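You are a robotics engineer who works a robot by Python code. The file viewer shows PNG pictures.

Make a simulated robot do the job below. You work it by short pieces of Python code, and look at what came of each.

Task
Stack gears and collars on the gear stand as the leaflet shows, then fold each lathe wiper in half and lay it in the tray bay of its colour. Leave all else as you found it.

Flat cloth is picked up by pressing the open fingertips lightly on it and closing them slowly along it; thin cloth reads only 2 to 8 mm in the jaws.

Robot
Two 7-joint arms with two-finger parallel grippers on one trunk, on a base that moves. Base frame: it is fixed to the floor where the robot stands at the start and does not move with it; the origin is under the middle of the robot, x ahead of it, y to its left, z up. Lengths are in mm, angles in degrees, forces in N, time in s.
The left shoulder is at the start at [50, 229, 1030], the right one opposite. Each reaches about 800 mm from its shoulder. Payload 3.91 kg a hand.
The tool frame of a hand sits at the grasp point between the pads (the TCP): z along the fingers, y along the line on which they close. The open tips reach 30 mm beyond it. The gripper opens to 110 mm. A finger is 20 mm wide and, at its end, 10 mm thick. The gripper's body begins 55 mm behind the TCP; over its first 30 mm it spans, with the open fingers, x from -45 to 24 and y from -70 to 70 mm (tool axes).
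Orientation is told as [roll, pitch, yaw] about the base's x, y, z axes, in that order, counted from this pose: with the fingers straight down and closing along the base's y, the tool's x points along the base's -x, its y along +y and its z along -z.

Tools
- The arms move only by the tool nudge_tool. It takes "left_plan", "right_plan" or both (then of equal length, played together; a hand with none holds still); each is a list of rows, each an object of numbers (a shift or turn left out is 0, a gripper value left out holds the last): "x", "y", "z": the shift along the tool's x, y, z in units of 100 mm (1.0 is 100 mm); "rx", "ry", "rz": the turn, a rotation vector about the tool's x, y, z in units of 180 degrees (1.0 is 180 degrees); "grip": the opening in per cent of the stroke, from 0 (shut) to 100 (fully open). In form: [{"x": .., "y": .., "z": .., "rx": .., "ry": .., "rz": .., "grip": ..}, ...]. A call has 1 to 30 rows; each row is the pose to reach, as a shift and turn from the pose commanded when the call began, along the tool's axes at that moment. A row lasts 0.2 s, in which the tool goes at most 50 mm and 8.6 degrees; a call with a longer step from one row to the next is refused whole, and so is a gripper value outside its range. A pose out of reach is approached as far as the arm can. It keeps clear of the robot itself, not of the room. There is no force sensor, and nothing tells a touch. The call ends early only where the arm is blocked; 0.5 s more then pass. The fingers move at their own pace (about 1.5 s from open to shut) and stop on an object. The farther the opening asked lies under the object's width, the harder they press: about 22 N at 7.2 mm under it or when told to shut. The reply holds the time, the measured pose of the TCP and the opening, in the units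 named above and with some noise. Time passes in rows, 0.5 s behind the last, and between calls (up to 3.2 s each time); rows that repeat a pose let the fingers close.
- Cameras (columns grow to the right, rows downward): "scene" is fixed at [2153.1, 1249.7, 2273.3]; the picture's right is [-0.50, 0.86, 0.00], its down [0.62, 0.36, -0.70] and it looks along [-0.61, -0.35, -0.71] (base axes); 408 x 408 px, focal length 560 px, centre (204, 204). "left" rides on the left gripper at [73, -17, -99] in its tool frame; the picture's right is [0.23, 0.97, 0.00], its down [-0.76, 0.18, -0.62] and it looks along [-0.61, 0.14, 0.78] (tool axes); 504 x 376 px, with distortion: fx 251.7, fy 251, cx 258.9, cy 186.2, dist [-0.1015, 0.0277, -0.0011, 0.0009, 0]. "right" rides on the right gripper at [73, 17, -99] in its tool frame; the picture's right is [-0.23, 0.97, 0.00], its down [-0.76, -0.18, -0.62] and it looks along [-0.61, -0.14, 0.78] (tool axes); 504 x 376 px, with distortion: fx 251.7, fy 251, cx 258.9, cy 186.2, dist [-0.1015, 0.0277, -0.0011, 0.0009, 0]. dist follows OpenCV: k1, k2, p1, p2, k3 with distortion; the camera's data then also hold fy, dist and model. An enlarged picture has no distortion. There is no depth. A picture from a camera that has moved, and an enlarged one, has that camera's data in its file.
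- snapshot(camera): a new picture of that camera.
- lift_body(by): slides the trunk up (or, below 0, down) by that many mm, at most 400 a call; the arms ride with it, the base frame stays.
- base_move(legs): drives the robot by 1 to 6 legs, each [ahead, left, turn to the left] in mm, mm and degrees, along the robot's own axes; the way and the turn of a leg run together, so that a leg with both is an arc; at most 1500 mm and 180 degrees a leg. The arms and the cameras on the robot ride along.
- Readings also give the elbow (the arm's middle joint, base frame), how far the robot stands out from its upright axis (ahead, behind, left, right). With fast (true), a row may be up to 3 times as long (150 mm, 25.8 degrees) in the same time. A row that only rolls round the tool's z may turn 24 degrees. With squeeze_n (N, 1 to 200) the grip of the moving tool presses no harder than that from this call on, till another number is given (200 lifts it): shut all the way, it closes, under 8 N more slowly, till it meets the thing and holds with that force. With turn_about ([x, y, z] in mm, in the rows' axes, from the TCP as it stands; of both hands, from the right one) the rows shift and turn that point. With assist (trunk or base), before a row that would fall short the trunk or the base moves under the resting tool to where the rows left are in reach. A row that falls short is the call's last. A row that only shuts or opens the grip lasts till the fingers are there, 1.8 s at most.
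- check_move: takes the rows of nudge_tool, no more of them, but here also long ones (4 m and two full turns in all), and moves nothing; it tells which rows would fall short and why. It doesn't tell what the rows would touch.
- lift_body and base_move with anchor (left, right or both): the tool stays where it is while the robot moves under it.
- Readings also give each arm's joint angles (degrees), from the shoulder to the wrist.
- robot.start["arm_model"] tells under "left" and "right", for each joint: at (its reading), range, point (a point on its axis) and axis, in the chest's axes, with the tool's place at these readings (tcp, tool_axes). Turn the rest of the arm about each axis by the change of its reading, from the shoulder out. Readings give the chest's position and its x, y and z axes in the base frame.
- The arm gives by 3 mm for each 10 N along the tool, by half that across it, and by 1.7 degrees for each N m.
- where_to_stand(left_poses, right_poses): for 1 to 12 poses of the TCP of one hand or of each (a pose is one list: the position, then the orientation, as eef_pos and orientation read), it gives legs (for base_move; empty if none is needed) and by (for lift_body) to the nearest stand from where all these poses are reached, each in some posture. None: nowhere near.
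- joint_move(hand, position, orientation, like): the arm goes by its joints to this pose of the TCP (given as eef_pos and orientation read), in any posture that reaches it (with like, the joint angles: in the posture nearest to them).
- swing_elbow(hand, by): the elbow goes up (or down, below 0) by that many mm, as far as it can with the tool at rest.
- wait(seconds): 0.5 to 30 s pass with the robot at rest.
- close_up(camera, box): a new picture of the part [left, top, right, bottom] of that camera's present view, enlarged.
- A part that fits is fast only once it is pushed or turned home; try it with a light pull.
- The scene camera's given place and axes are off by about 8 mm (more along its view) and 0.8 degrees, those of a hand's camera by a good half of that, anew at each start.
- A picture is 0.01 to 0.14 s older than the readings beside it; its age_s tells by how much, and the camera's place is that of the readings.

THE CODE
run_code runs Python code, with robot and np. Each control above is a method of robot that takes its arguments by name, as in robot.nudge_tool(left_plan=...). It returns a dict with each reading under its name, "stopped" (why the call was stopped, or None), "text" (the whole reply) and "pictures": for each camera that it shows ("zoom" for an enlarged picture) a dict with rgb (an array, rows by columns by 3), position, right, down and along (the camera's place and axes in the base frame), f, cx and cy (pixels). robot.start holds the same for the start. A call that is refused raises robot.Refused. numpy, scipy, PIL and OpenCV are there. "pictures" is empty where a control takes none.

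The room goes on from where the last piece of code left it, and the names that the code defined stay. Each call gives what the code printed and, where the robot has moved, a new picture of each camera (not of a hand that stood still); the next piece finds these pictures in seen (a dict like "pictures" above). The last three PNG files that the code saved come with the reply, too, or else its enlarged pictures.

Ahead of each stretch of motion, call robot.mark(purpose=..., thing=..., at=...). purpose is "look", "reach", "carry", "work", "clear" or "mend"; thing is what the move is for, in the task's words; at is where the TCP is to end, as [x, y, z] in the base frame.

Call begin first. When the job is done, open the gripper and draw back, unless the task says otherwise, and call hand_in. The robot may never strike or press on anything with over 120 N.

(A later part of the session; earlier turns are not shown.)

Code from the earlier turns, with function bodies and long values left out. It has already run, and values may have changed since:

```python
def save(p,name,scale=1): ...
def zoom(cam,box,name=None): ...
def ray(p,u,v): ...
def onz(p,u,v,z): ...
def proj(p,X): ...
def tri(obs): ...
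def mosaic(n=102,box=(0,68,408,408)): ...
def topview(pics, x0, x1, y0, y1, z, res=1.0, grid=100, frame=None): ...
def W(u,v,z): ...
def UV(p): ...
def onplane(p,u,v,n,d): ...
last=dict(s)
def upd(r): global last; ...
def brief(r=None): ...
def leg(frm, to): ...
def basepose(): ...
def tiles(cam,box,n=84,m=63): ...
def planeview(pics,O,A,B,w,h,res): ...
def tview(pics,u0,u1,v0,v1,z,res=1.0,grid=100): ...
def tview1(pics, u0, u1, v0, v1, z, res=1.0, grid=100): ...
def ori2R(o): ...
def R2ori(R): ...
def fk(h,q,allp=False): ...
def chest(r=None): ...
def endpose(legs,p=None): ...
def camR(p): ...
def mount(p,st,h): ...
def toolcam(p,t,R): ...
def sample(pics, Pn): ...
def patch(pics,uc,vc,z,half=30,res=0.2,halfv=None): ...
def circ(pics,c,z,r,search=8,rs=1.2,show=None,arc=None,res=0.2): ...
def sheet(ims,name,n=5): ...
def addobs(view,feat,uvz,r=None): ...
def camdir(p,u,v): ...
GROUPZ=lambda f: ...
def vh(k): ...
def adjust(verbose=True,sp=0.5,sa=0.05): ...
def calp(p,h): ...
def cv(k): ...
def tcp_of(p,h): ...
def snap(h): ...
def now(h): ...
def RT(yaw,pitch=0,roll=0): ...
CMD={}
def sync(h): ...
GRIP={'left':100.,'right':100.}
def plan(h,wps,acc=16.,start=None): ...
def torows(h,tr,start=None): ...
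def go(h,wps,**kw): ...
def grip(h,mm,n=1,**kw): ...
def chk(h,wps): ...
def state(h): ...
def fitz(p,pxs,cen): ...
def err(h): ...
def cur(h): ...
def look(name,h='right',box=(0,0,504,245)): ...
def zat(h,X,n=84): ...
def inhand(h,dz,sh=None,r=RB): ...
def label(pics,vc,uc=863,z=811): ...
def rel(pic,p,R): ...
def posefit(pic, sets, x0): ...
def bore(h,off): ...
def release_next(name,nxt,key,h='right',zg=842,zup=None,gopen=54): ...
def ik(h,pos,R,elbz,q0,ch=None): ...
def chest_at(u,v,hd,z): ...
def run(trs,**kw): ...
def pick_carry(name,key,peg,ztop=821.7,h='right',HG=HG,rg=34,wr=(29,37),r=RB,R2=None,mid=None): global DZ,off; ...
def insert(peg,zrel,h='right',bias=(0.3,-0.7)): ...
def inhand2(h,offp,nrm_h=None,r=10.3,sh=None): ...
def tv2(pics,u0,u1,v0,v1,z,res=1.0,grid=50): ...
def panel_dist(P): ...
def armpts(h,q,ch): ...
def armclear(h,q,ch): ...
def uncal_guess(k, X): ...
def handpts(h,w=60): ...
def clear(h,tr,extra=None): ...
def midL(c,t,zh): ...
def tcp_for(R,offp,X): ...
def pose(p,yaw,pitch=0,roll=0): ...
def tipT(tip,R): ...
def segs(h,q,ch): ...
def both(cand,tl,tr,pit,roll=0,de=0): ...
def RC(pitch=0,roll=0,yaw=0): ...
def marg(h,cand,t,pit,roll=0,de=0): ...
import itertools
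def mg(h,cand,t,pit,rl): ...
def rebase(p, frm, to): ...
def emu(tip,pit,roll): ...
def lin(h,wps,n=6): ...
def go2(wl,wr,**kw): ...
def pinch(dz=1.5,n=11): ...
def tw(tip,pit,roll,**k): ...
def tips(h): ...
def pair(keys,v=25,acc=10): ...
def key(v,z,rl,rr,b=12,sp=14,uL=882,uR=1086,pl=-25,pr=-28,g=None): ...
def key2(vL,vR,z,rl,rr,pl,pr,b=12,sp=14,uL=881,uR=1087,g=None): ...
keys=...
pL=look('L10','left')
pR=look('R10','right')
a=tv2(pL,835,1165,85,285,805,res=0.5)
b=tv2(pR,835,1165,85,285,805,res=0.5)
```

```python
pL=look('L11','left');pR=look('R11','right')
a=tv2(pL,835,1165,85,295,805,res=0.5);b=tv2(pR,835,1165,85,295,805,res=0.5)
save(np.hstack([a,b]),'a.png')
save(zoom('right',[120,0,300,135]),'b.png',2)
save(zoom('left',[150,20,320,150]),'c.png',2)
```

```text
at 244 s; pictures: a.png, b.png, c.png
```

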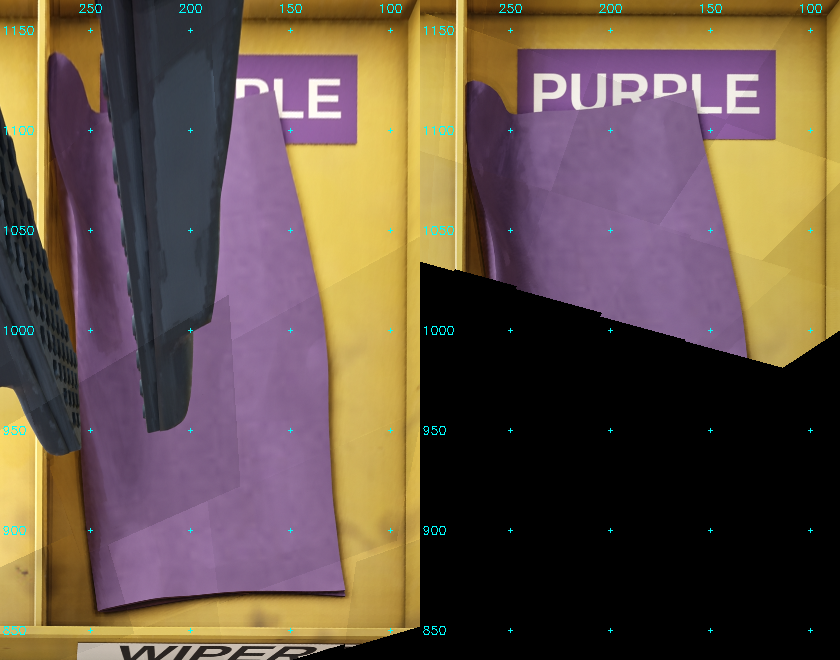

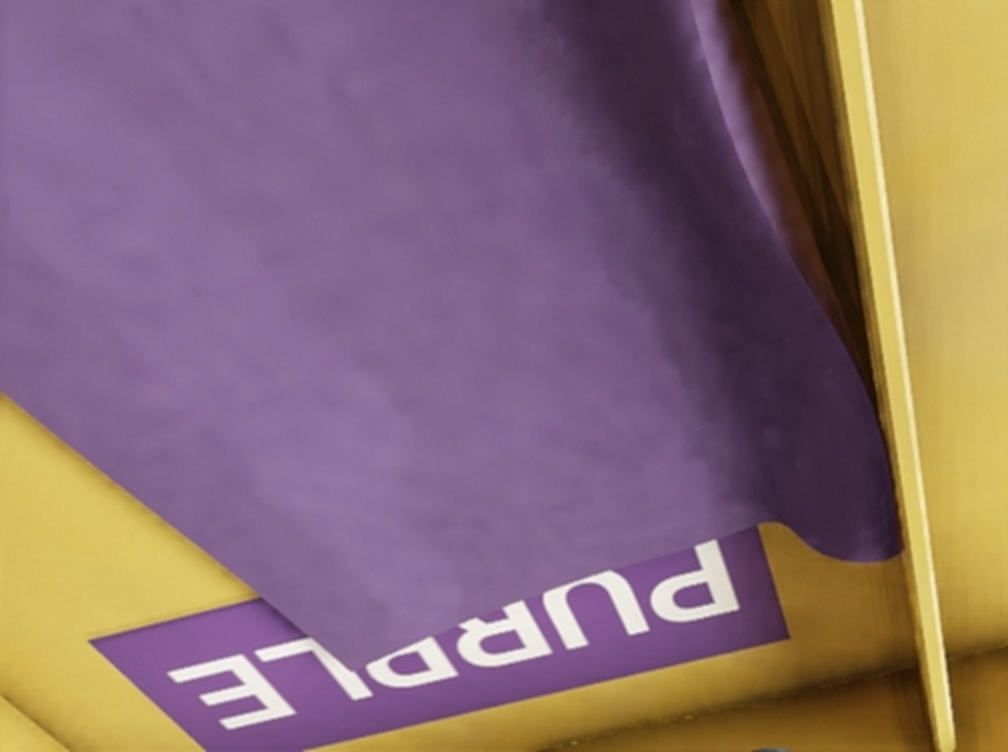

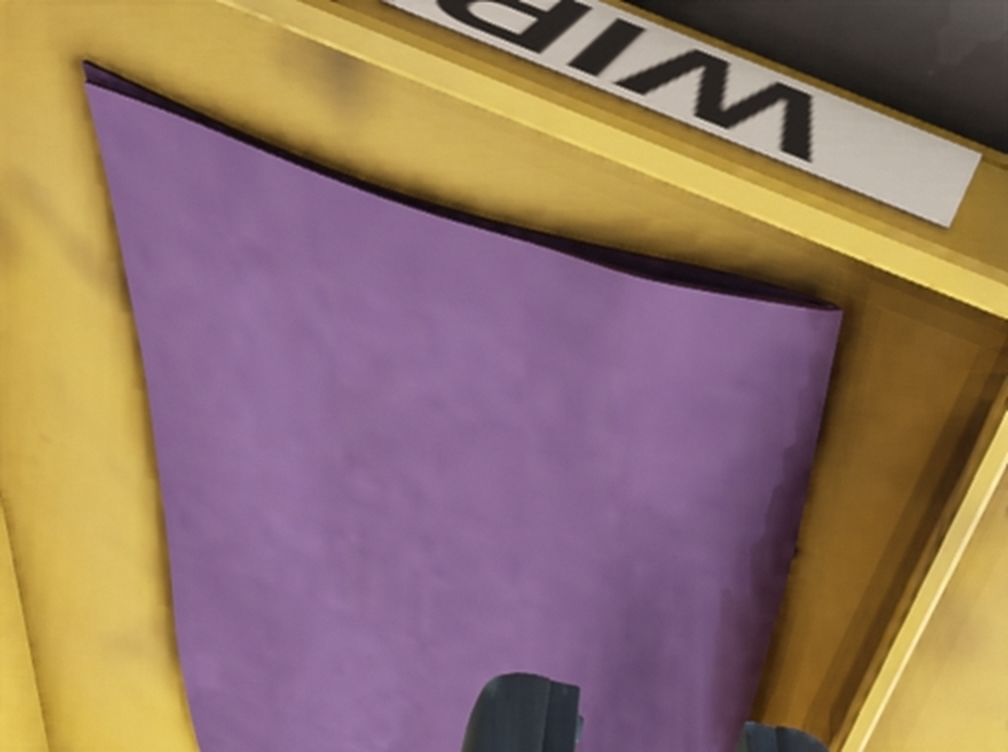

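```python
res=[]
for hd,vb in itertools.product((12,15,18),(395,410,425,440)):
    cand=(336,vb,hd,1085)
    for pr,l1 in itertools.product((-28,-31,-34),(-24,)):
        ms=[];gap=1e9
        for v,z,ll,rl,pl,pr_ in((254,915,-30,-5,-22,-27),(404,811,l1,-18,-18,pr),(420,833,l1,-15,-18,pr)):
            ml,ql,a=mg('left',cand,(878,v,z),pl,ll);mr,qr,b=mg('right',cand,(1083,v+4,z),pr_,rl);ms+=[ml,mr]
            gap=min(gap,np.linalg.norm(a[:,None]-b[None],axis=2).min())
        res.append((round(min(min(ms),(gap-105)/2)),hd,vb,pr,l1,np.round(ms),round(gap)))
for x in sorted(res,key=lambda t:-t[0])[:10]:print(x)
# red and pink outlines from the first mosaic and R3/L3
a=tv2(cv('R1'),490,800,-40,580,799,res=0.6);b=tv2(cv('L3'),490,800,-40,580,799,res=0.6)
save(np.vstack([a,b]),'a.png')
```

```text
(4, 18, 395, -28, -24, array([ 4., 34., 22.,  5., 26., 10.]), 115)
(4, 18, 395, -31, -24, array([ 4., 34., 22., 17., 26., 17.]), 115)
(3, 18, 395, -34, -24, array([ 4., 34., 22., 21., 26., 23.]), 112)
(2, 15, 410, -31, -24, array([ 5., 31., 24., 10., 28., 13.]), 109)
(2, 15, 425, -28, -24, array([ 2., 30., 22.,  8., 26., 11.]), 112)
(2, 15, 425, -31, -24, array([ 2., 30., 22., 18., 26., 18.]), 112)
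(2, 15, 425, -34, -24, array([ 2., 30., 22., 22., 26., 24.]), 110)
(1, 15, 410, -34, -24, array([ 5., 31., 24., 17., 28., 20.]), 108)
(1, 18, 410, -28, -24, array([ 1., 33., 20., 16., 24., 16.]), 119)
(1, 18, 410, -31, -24, array([ 1., 33., 20., 22., 24., 22.]), 117)
at 244 s; pictures: a.png
```

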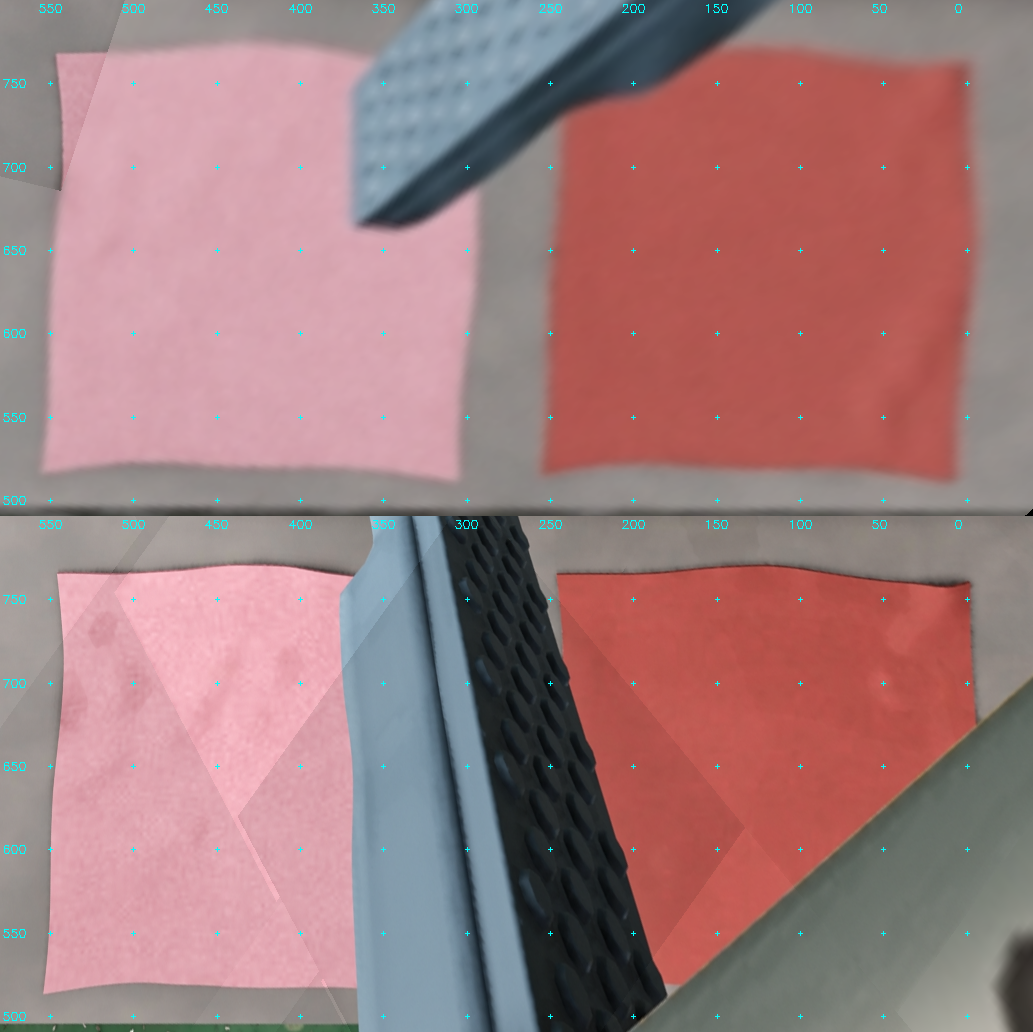

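```python
PL=np.array([543,128.7]);PR=np.array([749.5,121.2])
robot.mark(purpose='reach',thing='red wiper',at=list(W(*PL,828)))
r=upd(robot.base_move(legs=[leg(basepose(),(220,80,16))]));brief()
sync('left');sync('right');GRIP['left']=16/1.1;GRIP['right']=0.
def k3(tl,tr_,Rl,Rr,b,sp,g=None): return (tl,Rl,g,tr_,Rr,g,b,sp)
R_=RT(-2)
keys=[k3((*PL,880),(*PR,880),R_,R_,40,35,48),k3((*PL,812),(*PR,812),R_,R_,5,25,48),k3((*PL,798),(*PR,798),R_,R_,5,6,48)]
run(pair(keys,acc=14));state('left');state('right')
```

```text
left uvz [746.82 140.14 927.8 ] ori [-15.7, -14.7, -11.4] w 16.6 q [91.5, 5.7, -88.3, 74.6, -92.8, 71.1, -123.6] elb [ 497.36  412.67 1094.4 ]
right uvz [927.88 130.1  928.9 ] ori [0.4, -28.0, -15.8] w 0.3 q [95.4, 14.8, -99.8, 51.4, -103.4, 69.8, -124.0] elb [ 637.01  -95.92 1111.4 ]
base uv [220.32  81.12] hd 16.1 chest z 1084.2 t 245.2 stopped None
left at [543.33 127.11 830.88] err [ 0.33 -1.59  2.88] rot [-0.09 -0.39  0.13] w 48.3 q [88.0, 7.1, -100.0, 107.2, -95.3, 80.7, -97.5] elb [ 493.14  420.18 1073.2 ] chest 1085.5 t 248.1
right at [750.89 120.56 830.07] err [ 1.39 -0.64  2.07] rot [ 0.04 -0.14  0.04] w 48.3 q [87.4, 25.5, -97.9, 81.1, -90.9, 80.7, -106.0] elb [ 641.46 -155.11 1069.7 ] chest 1085.5 t 248.1
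at 248 s; pictures: scene, right, left
```

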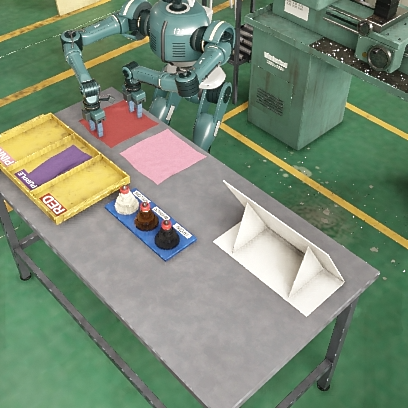

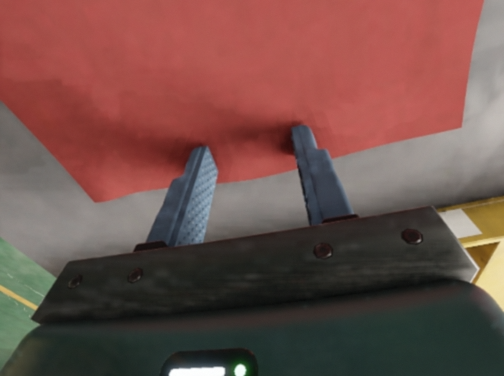

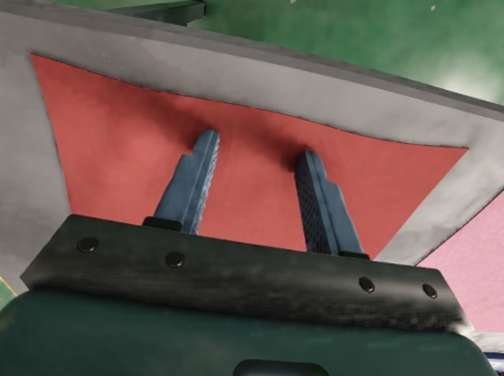

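```python
pl_=calp(seen['left'],'left');pr_=calp(seen['right'],'right')
a=[UV(onz(pl_,*x,799)).round(1) for x in((31,53),(469,149))];b=[UV(onz(pr_,*x,799)).round(1) for x in((95,202),(462,127))];print(a,b)
assert abs((a[0][1]+a[1][1])/2-128)<5 and abs((b[0][1]+b[1][1])/2-121)<5
robot.mark(purpose='work',thing='pinch the red wiper on its middle line',at=list(W(*PL,828)))
pinch(dz=0)
assert 1.5<last['left_gripper_width']<8 and 1.5<last['right_gripper_width']<8
save(zoom('scene',[70,75,170,165]),'b.png',1.5)
robot.mark(purpose='work',thing='fold the red wiper by lifting its middle line',at=list(W(*PL,990)))
go2([dict(p=(*PL,990),v=20)],[dict(p=(*PR,990),v=20)]);state('left');state('right')
save(zoom('scene',[60,40,170,150]),'a.png',1.5)
```

```text
[array([507.7,   4.5, 799. ]), array([513.4, 252.9, 799. ])] [array([761.3,  -2.6, 799. ]), array([766.9, 244.3, 799. ])]
left at [544.3  127.01 830.24] err [ 1.3  -1.69  2.24] rot [-0.21  0.01  0.16] w 2.4 q [87.9, 7.1, -99.9, 106.9, -95.0, 80.8, -97.7] elb [ 495.29  419.98 1068.6 ] chest 1085.2 t 253.5
right at [749.67 120.7  830.23] err [ 0.17 -0.5   2.23] rot [ 0.29 -0.02 -0.05] w 2.7 q [87.4, 25.6, -97.7, 81.2, -90.9, 80.6, -105.9] elb [ 639.36 -159.28 1067.7 ] chest 1085.2 t 253.5
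left at [543.4  127.27 989.77] err [ 0.4  -1.43 -0.23] rot [-0.26 -0.02 -0.  ] w 2.4 q [102.7, 8.0, -84.2, 105.6, -75.9, 93.6, -99.3] elb [ 483.08  422.09 1157.3 ] chest 1085.0 t 256.5
right at [750.66 121.54 989.46] err [ 1.16  0.34 -0.54] rot [ 0.14  0.07 -0.02] w 2.7 q [102.2, 25.2, -91.2, 79.4, -79.7, 95.8, -107.0] elb [ 634.41 -153.86 1144.4 ] chest 1085.0 t 256.5
at 257 s; pictures: scene, right, left, b.png, a.png
```

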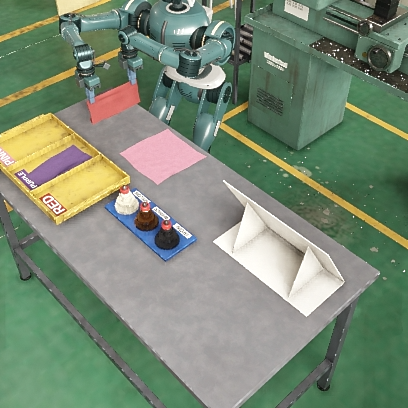

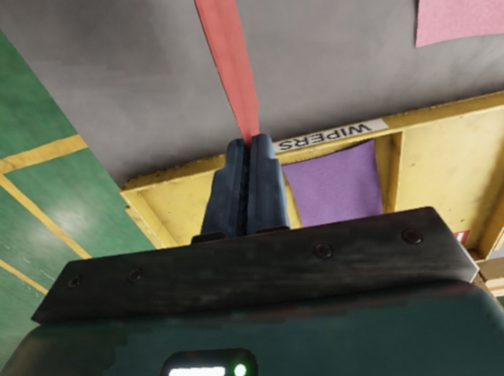

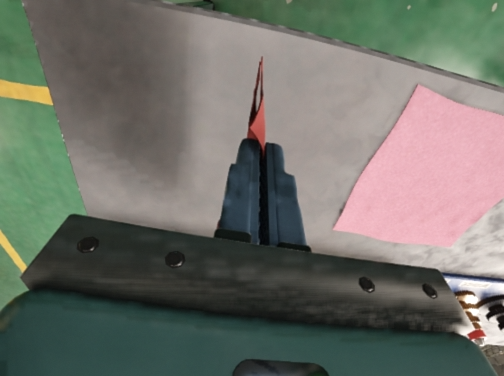

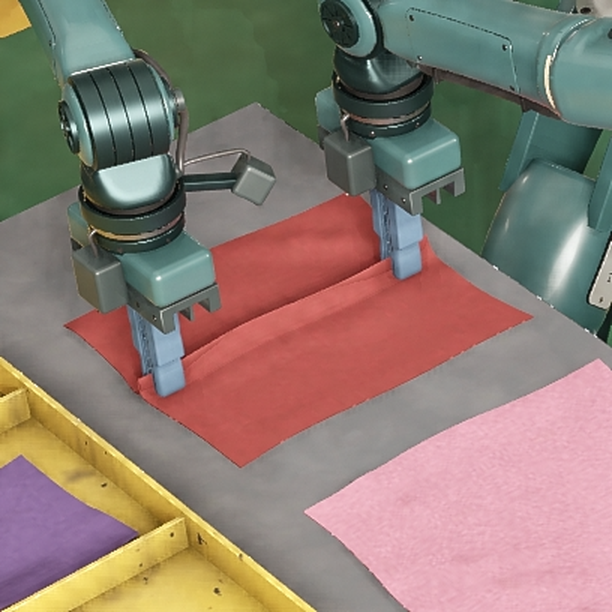

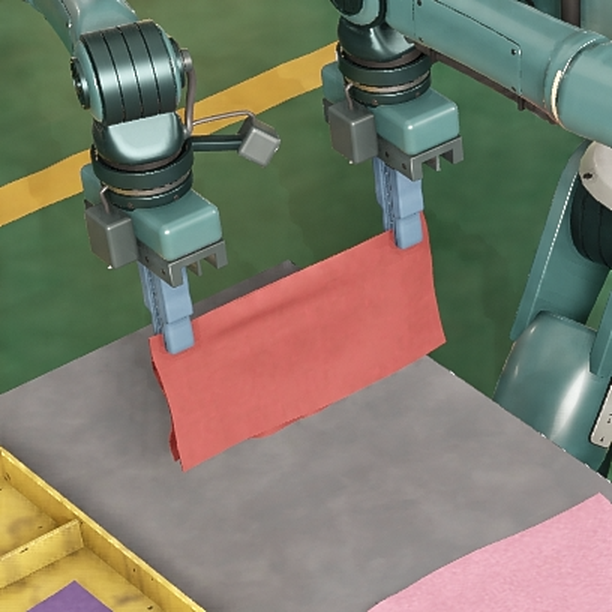

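```python
robot.mark(purpose='carry',thing='red wiper',at=list(W(870,268,975)))
r=upd(robot.base_move(legs=[leg(basepose(),(336,398,16))]));brief()
sync('left');sync('right')
K0=[key2(256,263,955,-30,-5,-22,-26,sp=28,uL=879,uR=1084,b=20)]
K1=[key2(257,264,926,-30,-5,-22,-26,b=14,uL=879,uR=1085),key2(319,319,890,-27,-8,-19,-27,b=25,uL=879,uR=1085),key2(364,364,846,-25,-12,-17,-29,b=25,uL=879,uR=1085),key2(406,406,812,-23,-16,-16,-30,uL=879,uR=1085)]
t=pair(K0+K1,acc=8);st=2
print(robot.check_move(left_plan=torows('left',t['left'][::-1][::st][::-1]),right_plan=torows('right',t['right'][::-1][::st][::-1]))['text'])
```

```text
left uvz [661.16 439.65 991.4 ] ori [-0.1, -0.2, -18.8] w 2.4 q [102.7, 8.0, -84.2, 105.7, -75.9, 93.6, -99.3] elb [ 604.88  737.87 1156.5 ]
right uvz [867.04 431.03 990.7 ] ori [0.3, 0.1, -19.2] w 2.7 q [102.2, 25.2, -91.2, 79.4, -79.8, 95.8, -107.0] elb [ 749.92  157.44 1148.1 ]
base uv [334.76 397.42] hd 15.7 chest z 1085.0 t 259.9 stopped None
every row is in reach
at 260 s; pictures: scene, right, left
```

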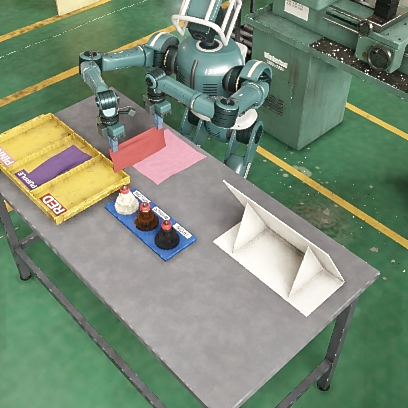

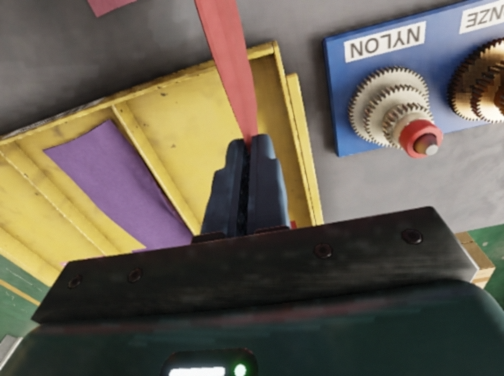

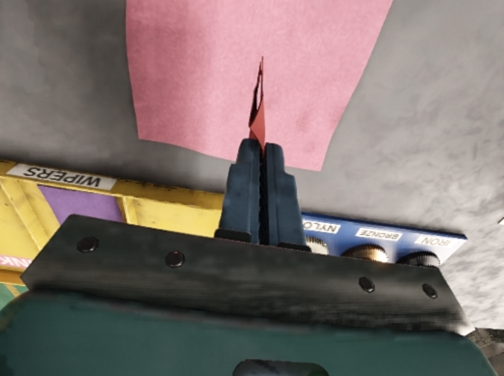

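```python
robot.mark(purpose='carry',thing='lay the red wiper in the RED bay',at=list(W(*UV(t['left'][-1][0]))))
K0=[key2(256,263,955,-30,-5,-22,-26,sp=30,uL=879,uR=1084,b=8)]
t=pair(K0+[(*K1[0][:7],9)]+K1[1:],acc=7);print(len(t['left']))
run(t);state('left');state('right')
save(zoom('scene',[30,115,150,235]),'a.png',2)
```

```text
31
left at [871.66 416.15 838.56] err [ 0.93 -1.11  0.02] rot [ 0.15 -0.3  -0.29] w 2.4 q [80.9, 2.8, -91.3, 69.5, -96.9, 57.4, -125.8] elb [ 617.93  710.45 1037.7 ] chest 1085.1 t 267.4
right at [1069.54  413.12  839.16] err [-0.46 -0.04  2.19] rot [ 0.04 -0.34 -0.02] w 2.7 q [85.2, 3.5, -104.3, 30.6, -113.5, 68.0, -131.9] elb [ 741.34  276.53 1056.  ] chest 1085.1 t 267.4
at 267 s; pictures: scene, right, left, a.png
```

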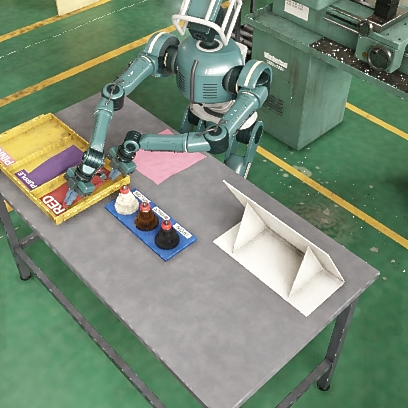

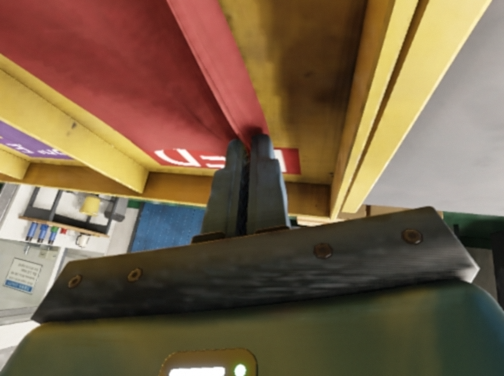

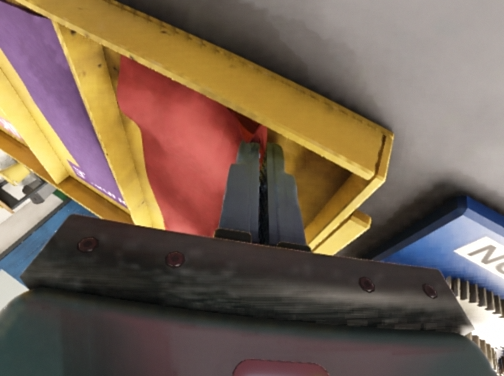

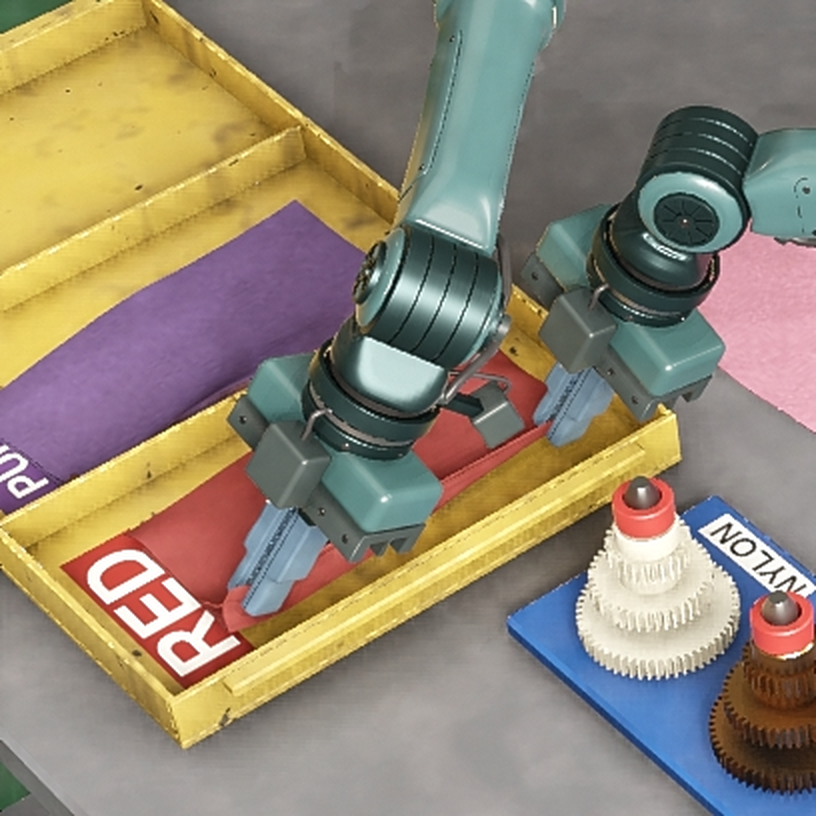

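```python
save(zoom('left',[100,40,290,200]),'b.png',2)
pL=look('L12','left');pR=look('R12','right')
a=tv2(pL,835,1165,265,470,805,res=0.5);b=tv2(pR,835,1165,265,470,805,res=0.5)
save(np.hstack([a,b]),'a.png')
save(zoom('scene',[70,140,138,208]),'c.png',2)
```

```text
at 267 s; pictures: b.png, a.png, c.png
```

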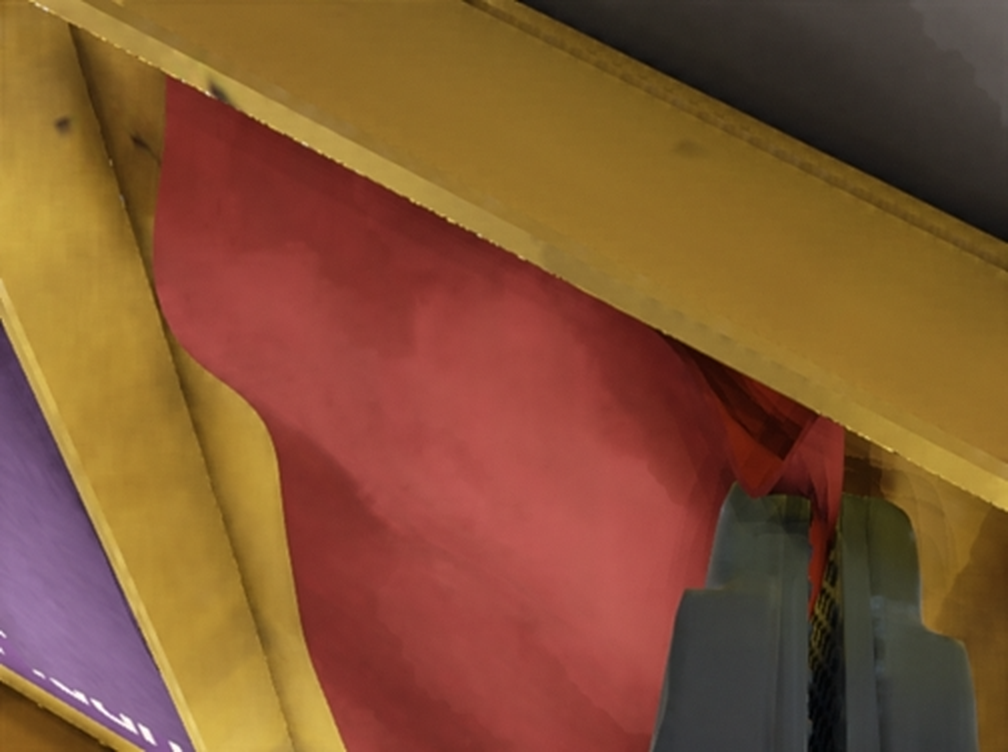

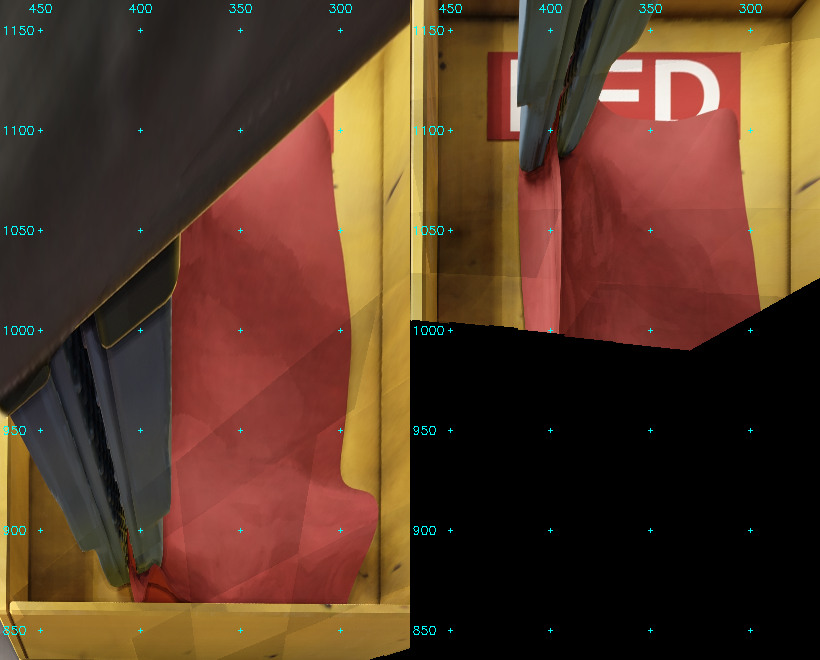

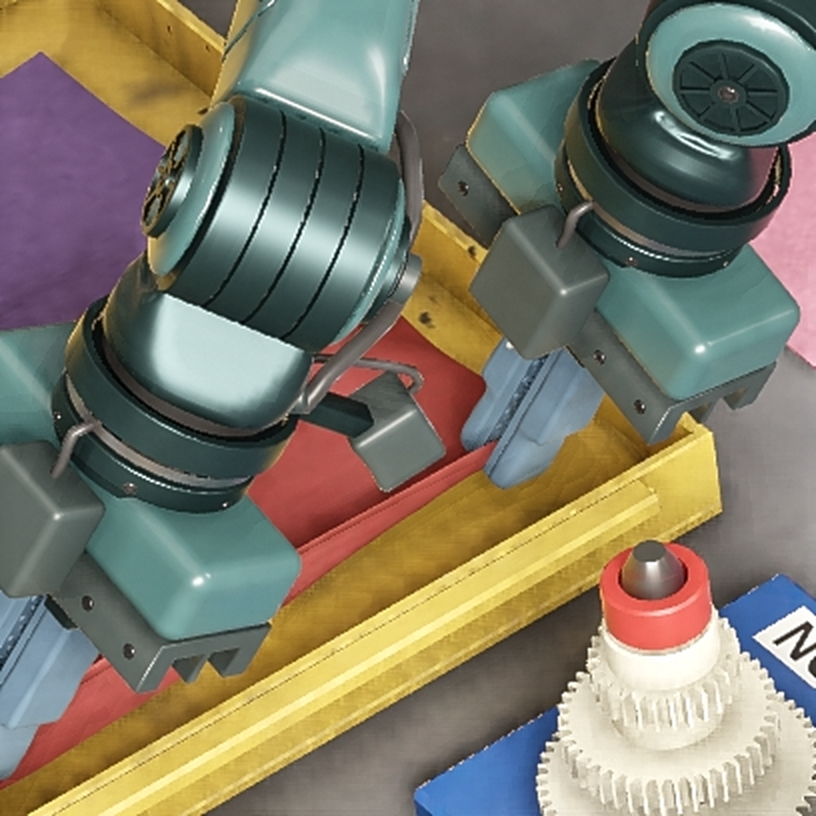

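```python
U_=dict(uL=879,uR=1085)
for pl,vL in((-16,250),(-18,250),(-20,250),(-22,248)):
    up=[key2(385,385,870,-25,-12,-17,-28,b=25,sp=20,**U_),key2(350,350,955,-27,-8,-17,-27,b=25,sp=20,**U_),key2(vL,260,955,-32,-5,pl,-26,sp=20,**U_)]
    t=pair(up+[key2(vL,260,912,-32,-5,pl,-26,**U_)],acc=8)
    tx=robot.check_move(left_plan=torows('left',t['left'][::-1][::2][::-1]),right_plan=torows('right',t['right'][::-1][::2][::-1]))['text'];print(pl,vL,tx)
    if 'every row' in tx: break
else: raise RuntimeError('none')
robot.mark(purpose='mend',thing='lift the red wiper to free its tucked corner',at=list(W(870,262,980)))
run(pair(up,acc=8));state('left');state('right')
save(zoom('scene',[30,95,130,195]),'a.png',2)
```

```text
-16 250 every row is in reach
left at [871.25 266.43 980.13] err [0.52 1.15 0.68] rot [0.3  0.06 0.19] w 2.4 q [92.0, -19.3, -81.2, 50.8, -89.2, 62.6, -121.8] elb [ 628.43  588.39 1101.3 ] chest 1085.0 t 270.9
right at [1073.72  262.21  982.14] err [ 1.87 -0.14  0.27] rot [-0.27  0.02  0.11] w 2.7 q [99.9, 34.4, -96.0, 57.1, -103.1, 76.9, -141.3] elb [ 736.92  109.55 1128.3 ] chest 1085.0 t 270.9
at 271 s; pictures: scene, right, left, a.png
```

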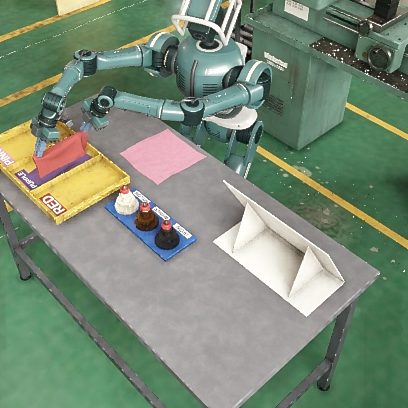

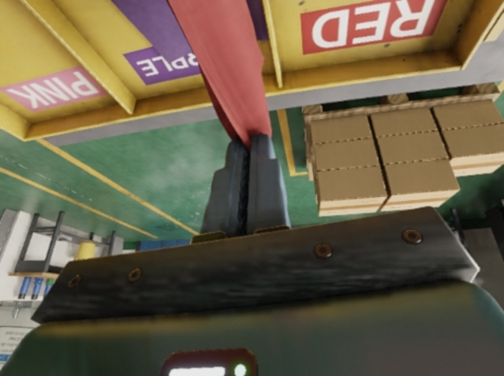

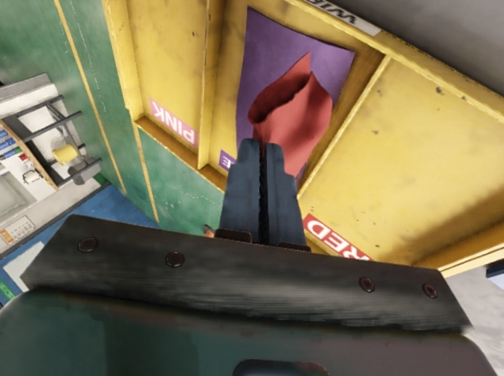

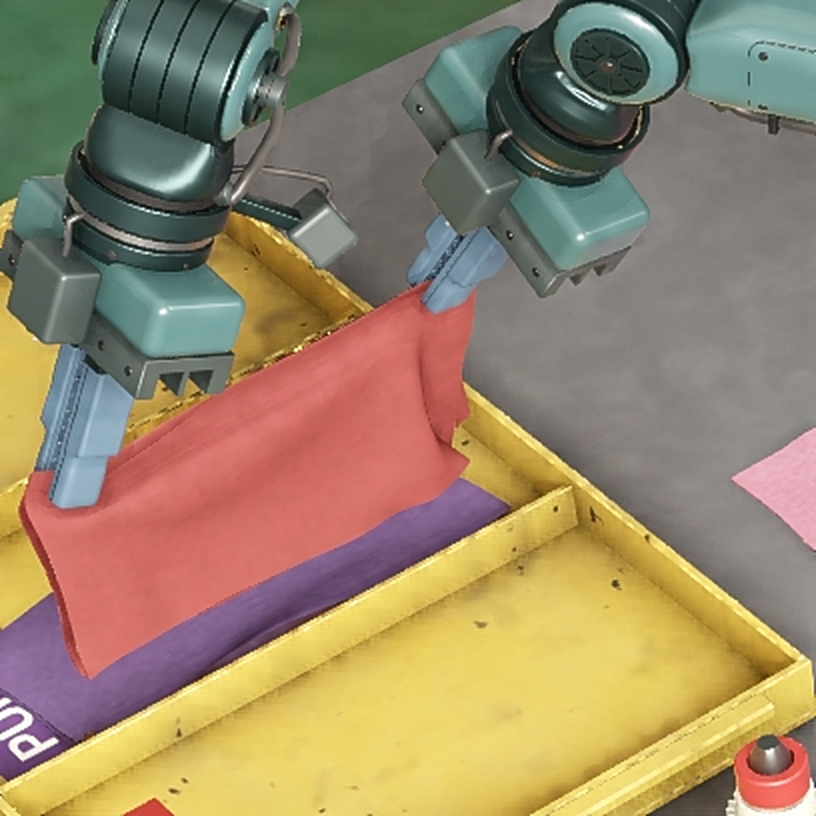

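```python
z=zoom('left',[215,40,365,190]);save(z,'b.png',2)
save(zoom('scene',[55,110,123,178]),'c.png',2)
for h in('left','right'):
    p,R=now(h);print(UV(p+R[:,2]*30),UV(p+R[:,2]*20))
```

```text
[879.46 251.27 955.6 ] [876.69 256.31 963.78]
[1086.85  259.74  955.16] [1082.47  260.56  964.12]
at 271 s; pictures: b.png, c.png
```

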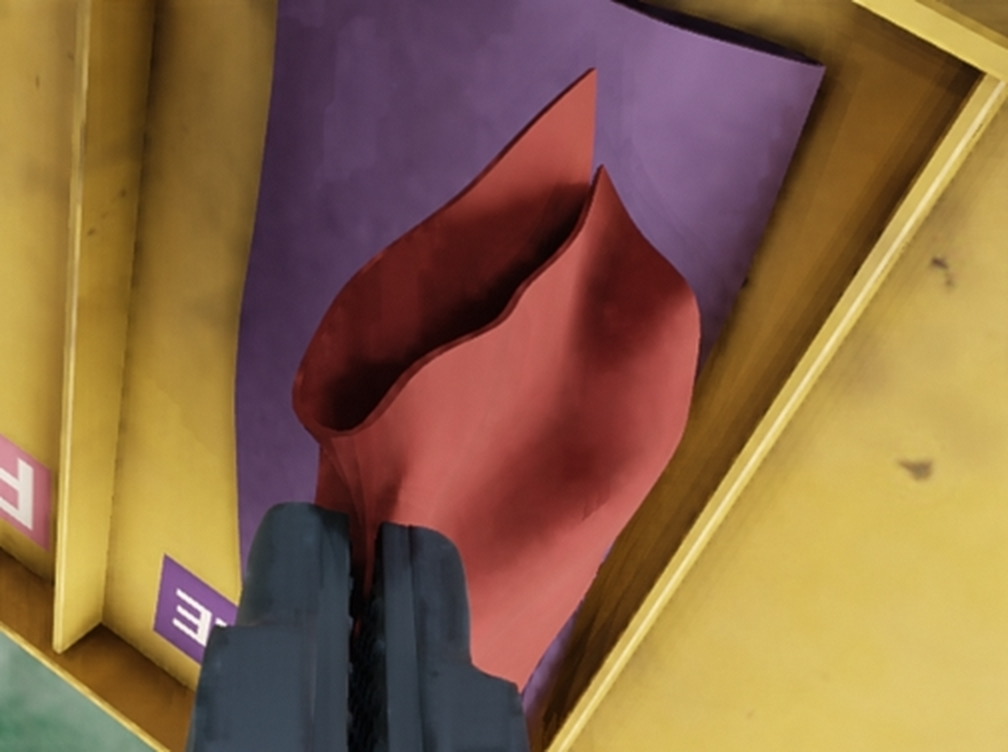

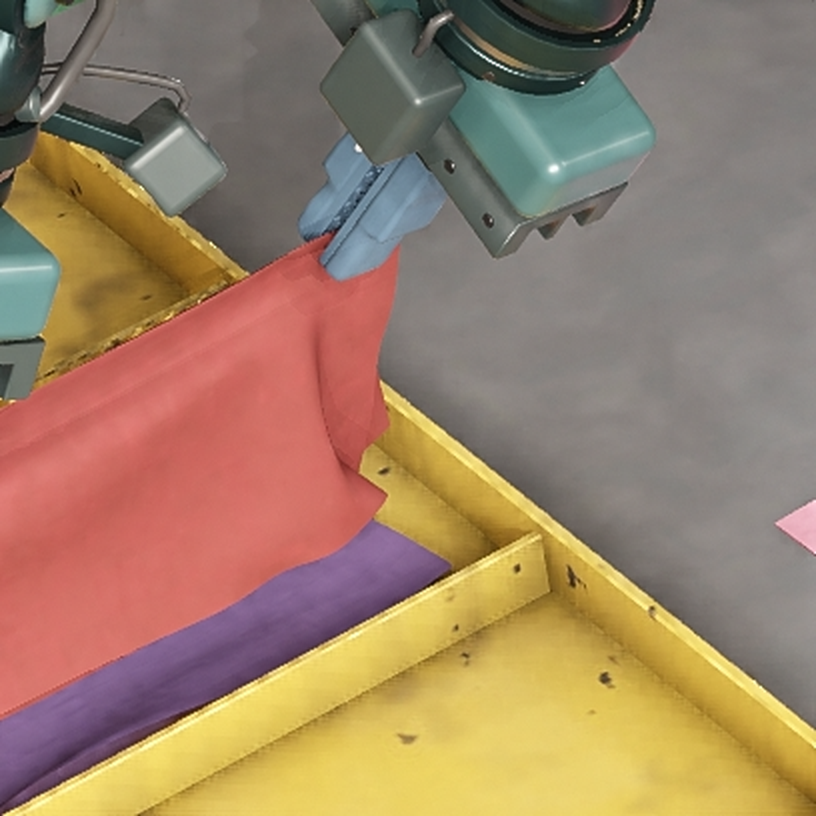

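```python
robot.mark(purpose='mend',thing='let the red wiper hang flat',at=list(W(770,320,990)))
run(pair([key2(320,320,962,0,0,4,0,sp=25,uL=769,uR=976)],acc=8));state('left');state('right')
save(zoom('left',[190,30,340,180]),'b.png',1.5)
save(zoom('scene',[55,85,155,185]),'a.png',1.5)
```

```text
left at [771.09 319.1  991.49] err [ 0.   -0.9  -0.44] rot [-0.08 -0.08 -0.05] w 2.4 q [101.6, -23.3, -84.8, 51.8, -78.5, 98.8, -119.2] elb [ 621.57  569.34 1145.4 ] chest 1085.0 t 273.7
right at [976.41 319.1  993.33] err [ 0.41 -0.9   1.33] rot [-0.32 -0.41  0.07] w 2.7 q [100.5, 30.2, -90.7, 57.7, -85.2, 98.6, -136.6] elb [ 744.95  132.39 1135.7 ] chest 1085.0 t 273.7
at 274 s; pictures: scene, right, left, b.png, a.png
```

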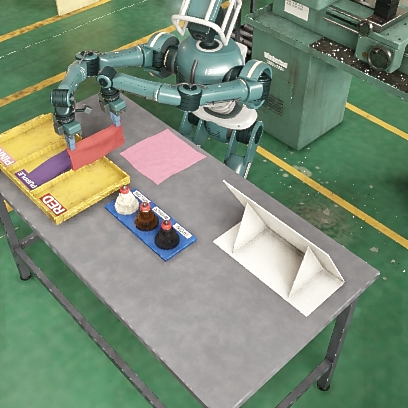

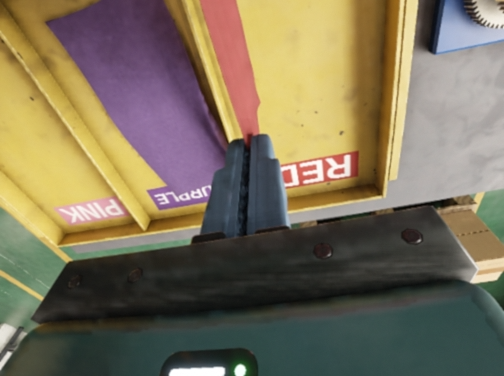

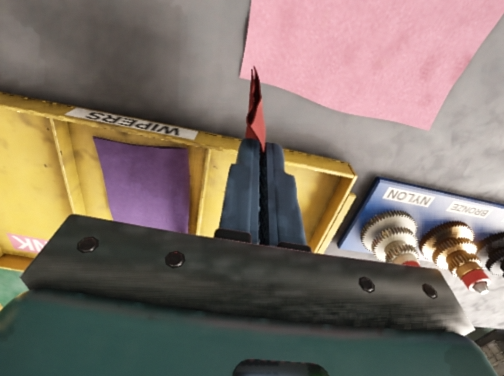

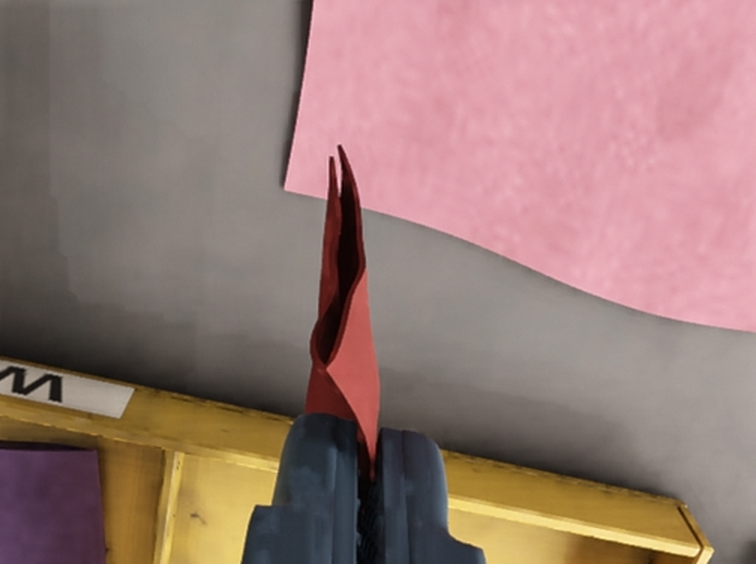

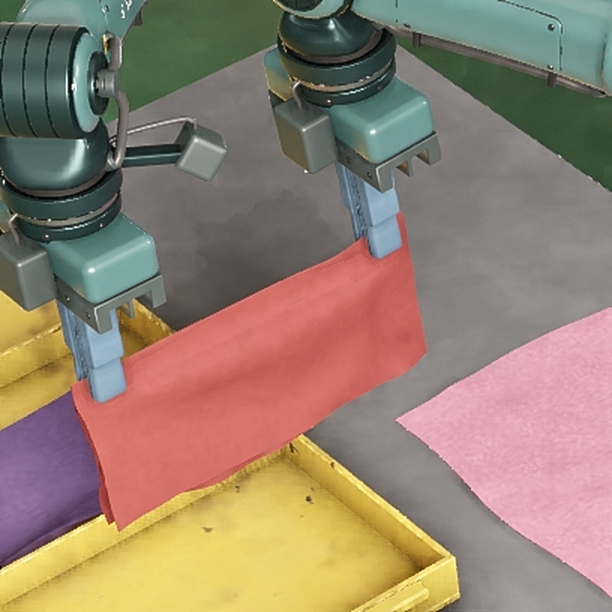

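```python
U_=dict(uL=877,uR=1084)
for pl,vL in((-11,256),(-13,256),(-14,254),(-16,252)):
    up=[key2(vL,262,957,-32,-5,pl,-21,sp=20,**U_)]
    rest=[key2(vL,262,917,-32,-5,pl,-22,b=14,**U_),key2(319,319,890,-27,-8,pl,-25,b=25,**U_),key2(364,364,846,-25,-12,-12,-28,b=25,**U_),key2(408,408,812,-23,-16,-12,-30,**U_)]
    t=pair(up+rest,acc=8)
    tx=robot.check_move(left_plan=torows('left',t['left'][::-1][::2][::-1]),right_plan=torows('right',t['right'][::-1][::2][::-1]))['text'];print(pl,vL,tx)
    if 'every row' in tx: break
else: raise RuntimeError('none')
robot.mark(purpose='carry',thing='red wiper',at=list(W(871,270,982)))
run(pair(up,acc=6));state('left');state('right')
save(zoom('left',[215,10,385,180]),'b.png',1.5)
save(zoom('scene',[30,95,130,195]),'a.png',1.5)
```

```text
-11 256 every row is in reach
left at [871.98 272.65 981.72] err [ 0.71  1.04 -0.25] rot [ 0.03 -0.04 -0.05] w 2.4 q [91.9, -20.8, -78.8, 44.6, -84.2, 67.2, -129.1] elb [ 628.47  583.7  1100.1 ] chest 1085.0 t 276.8
right at [1073.68  263.24  985.13] err [ 0.43 -1.2   0.23] rot [0.01 0.03 0.05] w 2.7 q [99.7, 30.5, -94.5, 48.7, -99.6, 81.0, -146.6] elb [ 747.22  131.08 1129.1 ] chest 1085.0 t 276.8
at 277 s; pictures: scene, right, left, b.png, a.png
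```

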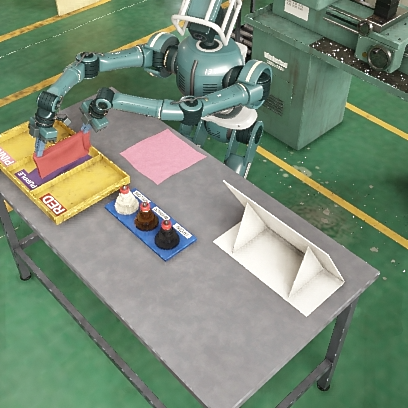

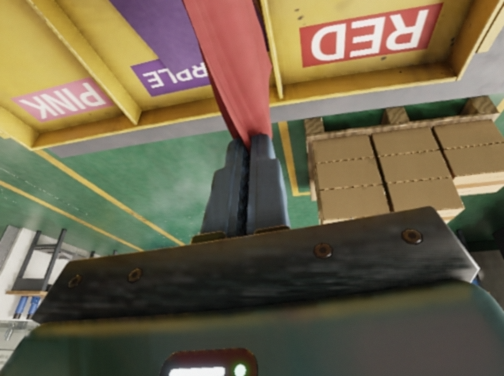

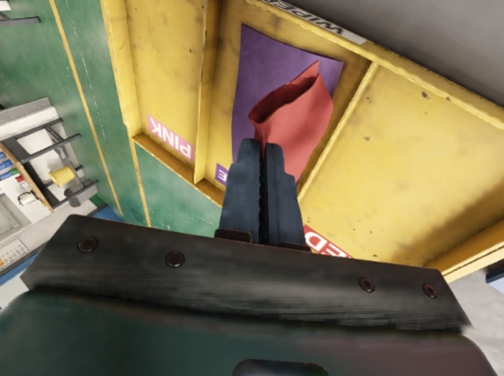

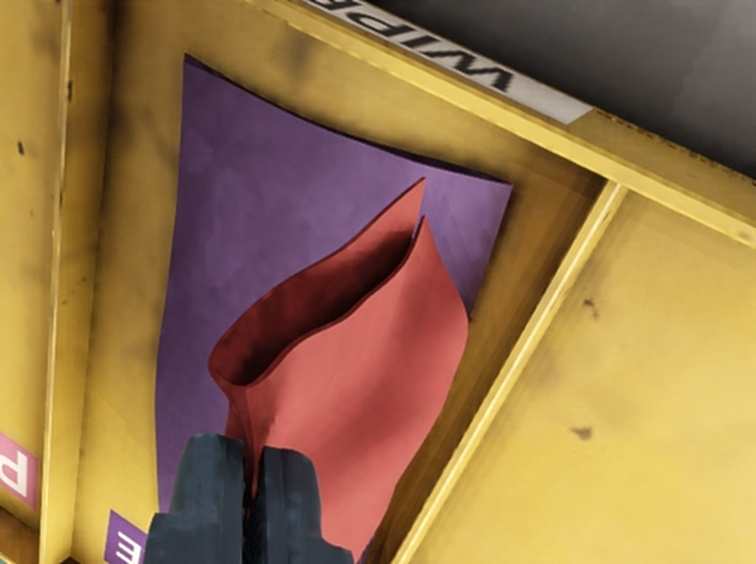

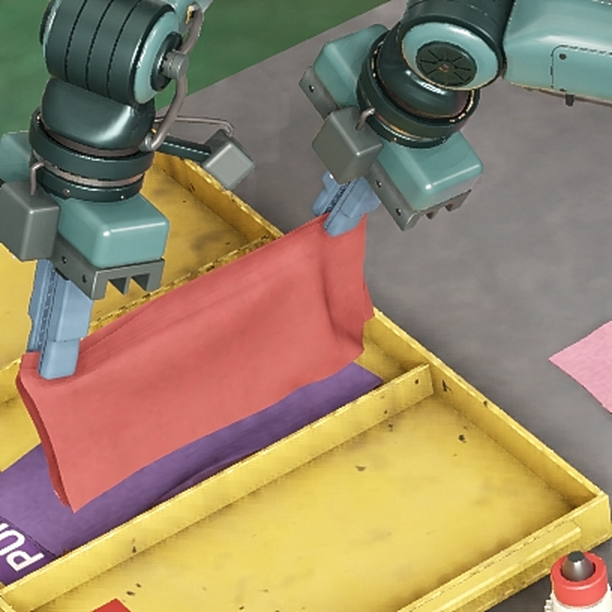

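```python
rest=[key2(258,263,920,-32,-5,-11,-22,b=14,**U_),key2(319,319,890,-27,-8,-11,-25,b=25,**U_),key2(364,364,846,-25,-12,-11,-28,b=25,**U_),key2(408,408,812,-23,-16,-11,-30,**U_)]
t=pair(rest,acc=6)
robot.mark(purpose='carry',thing='lay the red wiper in the RED bay',at=list(W(*UV(t['left'][-1][0]))))
run(t);state('left');state('right')
pL=look('L13','left');pR=look('R13','right')
a=tv2(pL,835,1165,265,470,805,res=0.5);b=tv2(pR,835,1165,265,470,805,res=0.5)
save(np.hstack([a,b]),'a.png')
save(zoom('scene',[30,125,140,235]),'c.png',2)
```

```text
left at [871.29 418.93 838.97] err [ 0.01 -0.58 -0.14] rot [-0.03 -0.48  0.04] w 2.4 q [80.4, 1.2, -89.4, 64.6, -91.6, 61.6, -131.9] elb [ 619.    698.77 1034.8 ] chest 1085.1 t 281.6
right at [1068.32  415.86  840.18] err [-0.68  0.7   3.21] rot [ 0.34 -0.23  0.  ] w 2.7 q [85.1, 3.4, -103.7, 30.7, -114.0, 68.2, -131.8] elb [ 742.52  274.69 1054.3 ] chest 1085.1 t 281.6
at 282 s; pictures: scene, right, left, a.png, c.png
```

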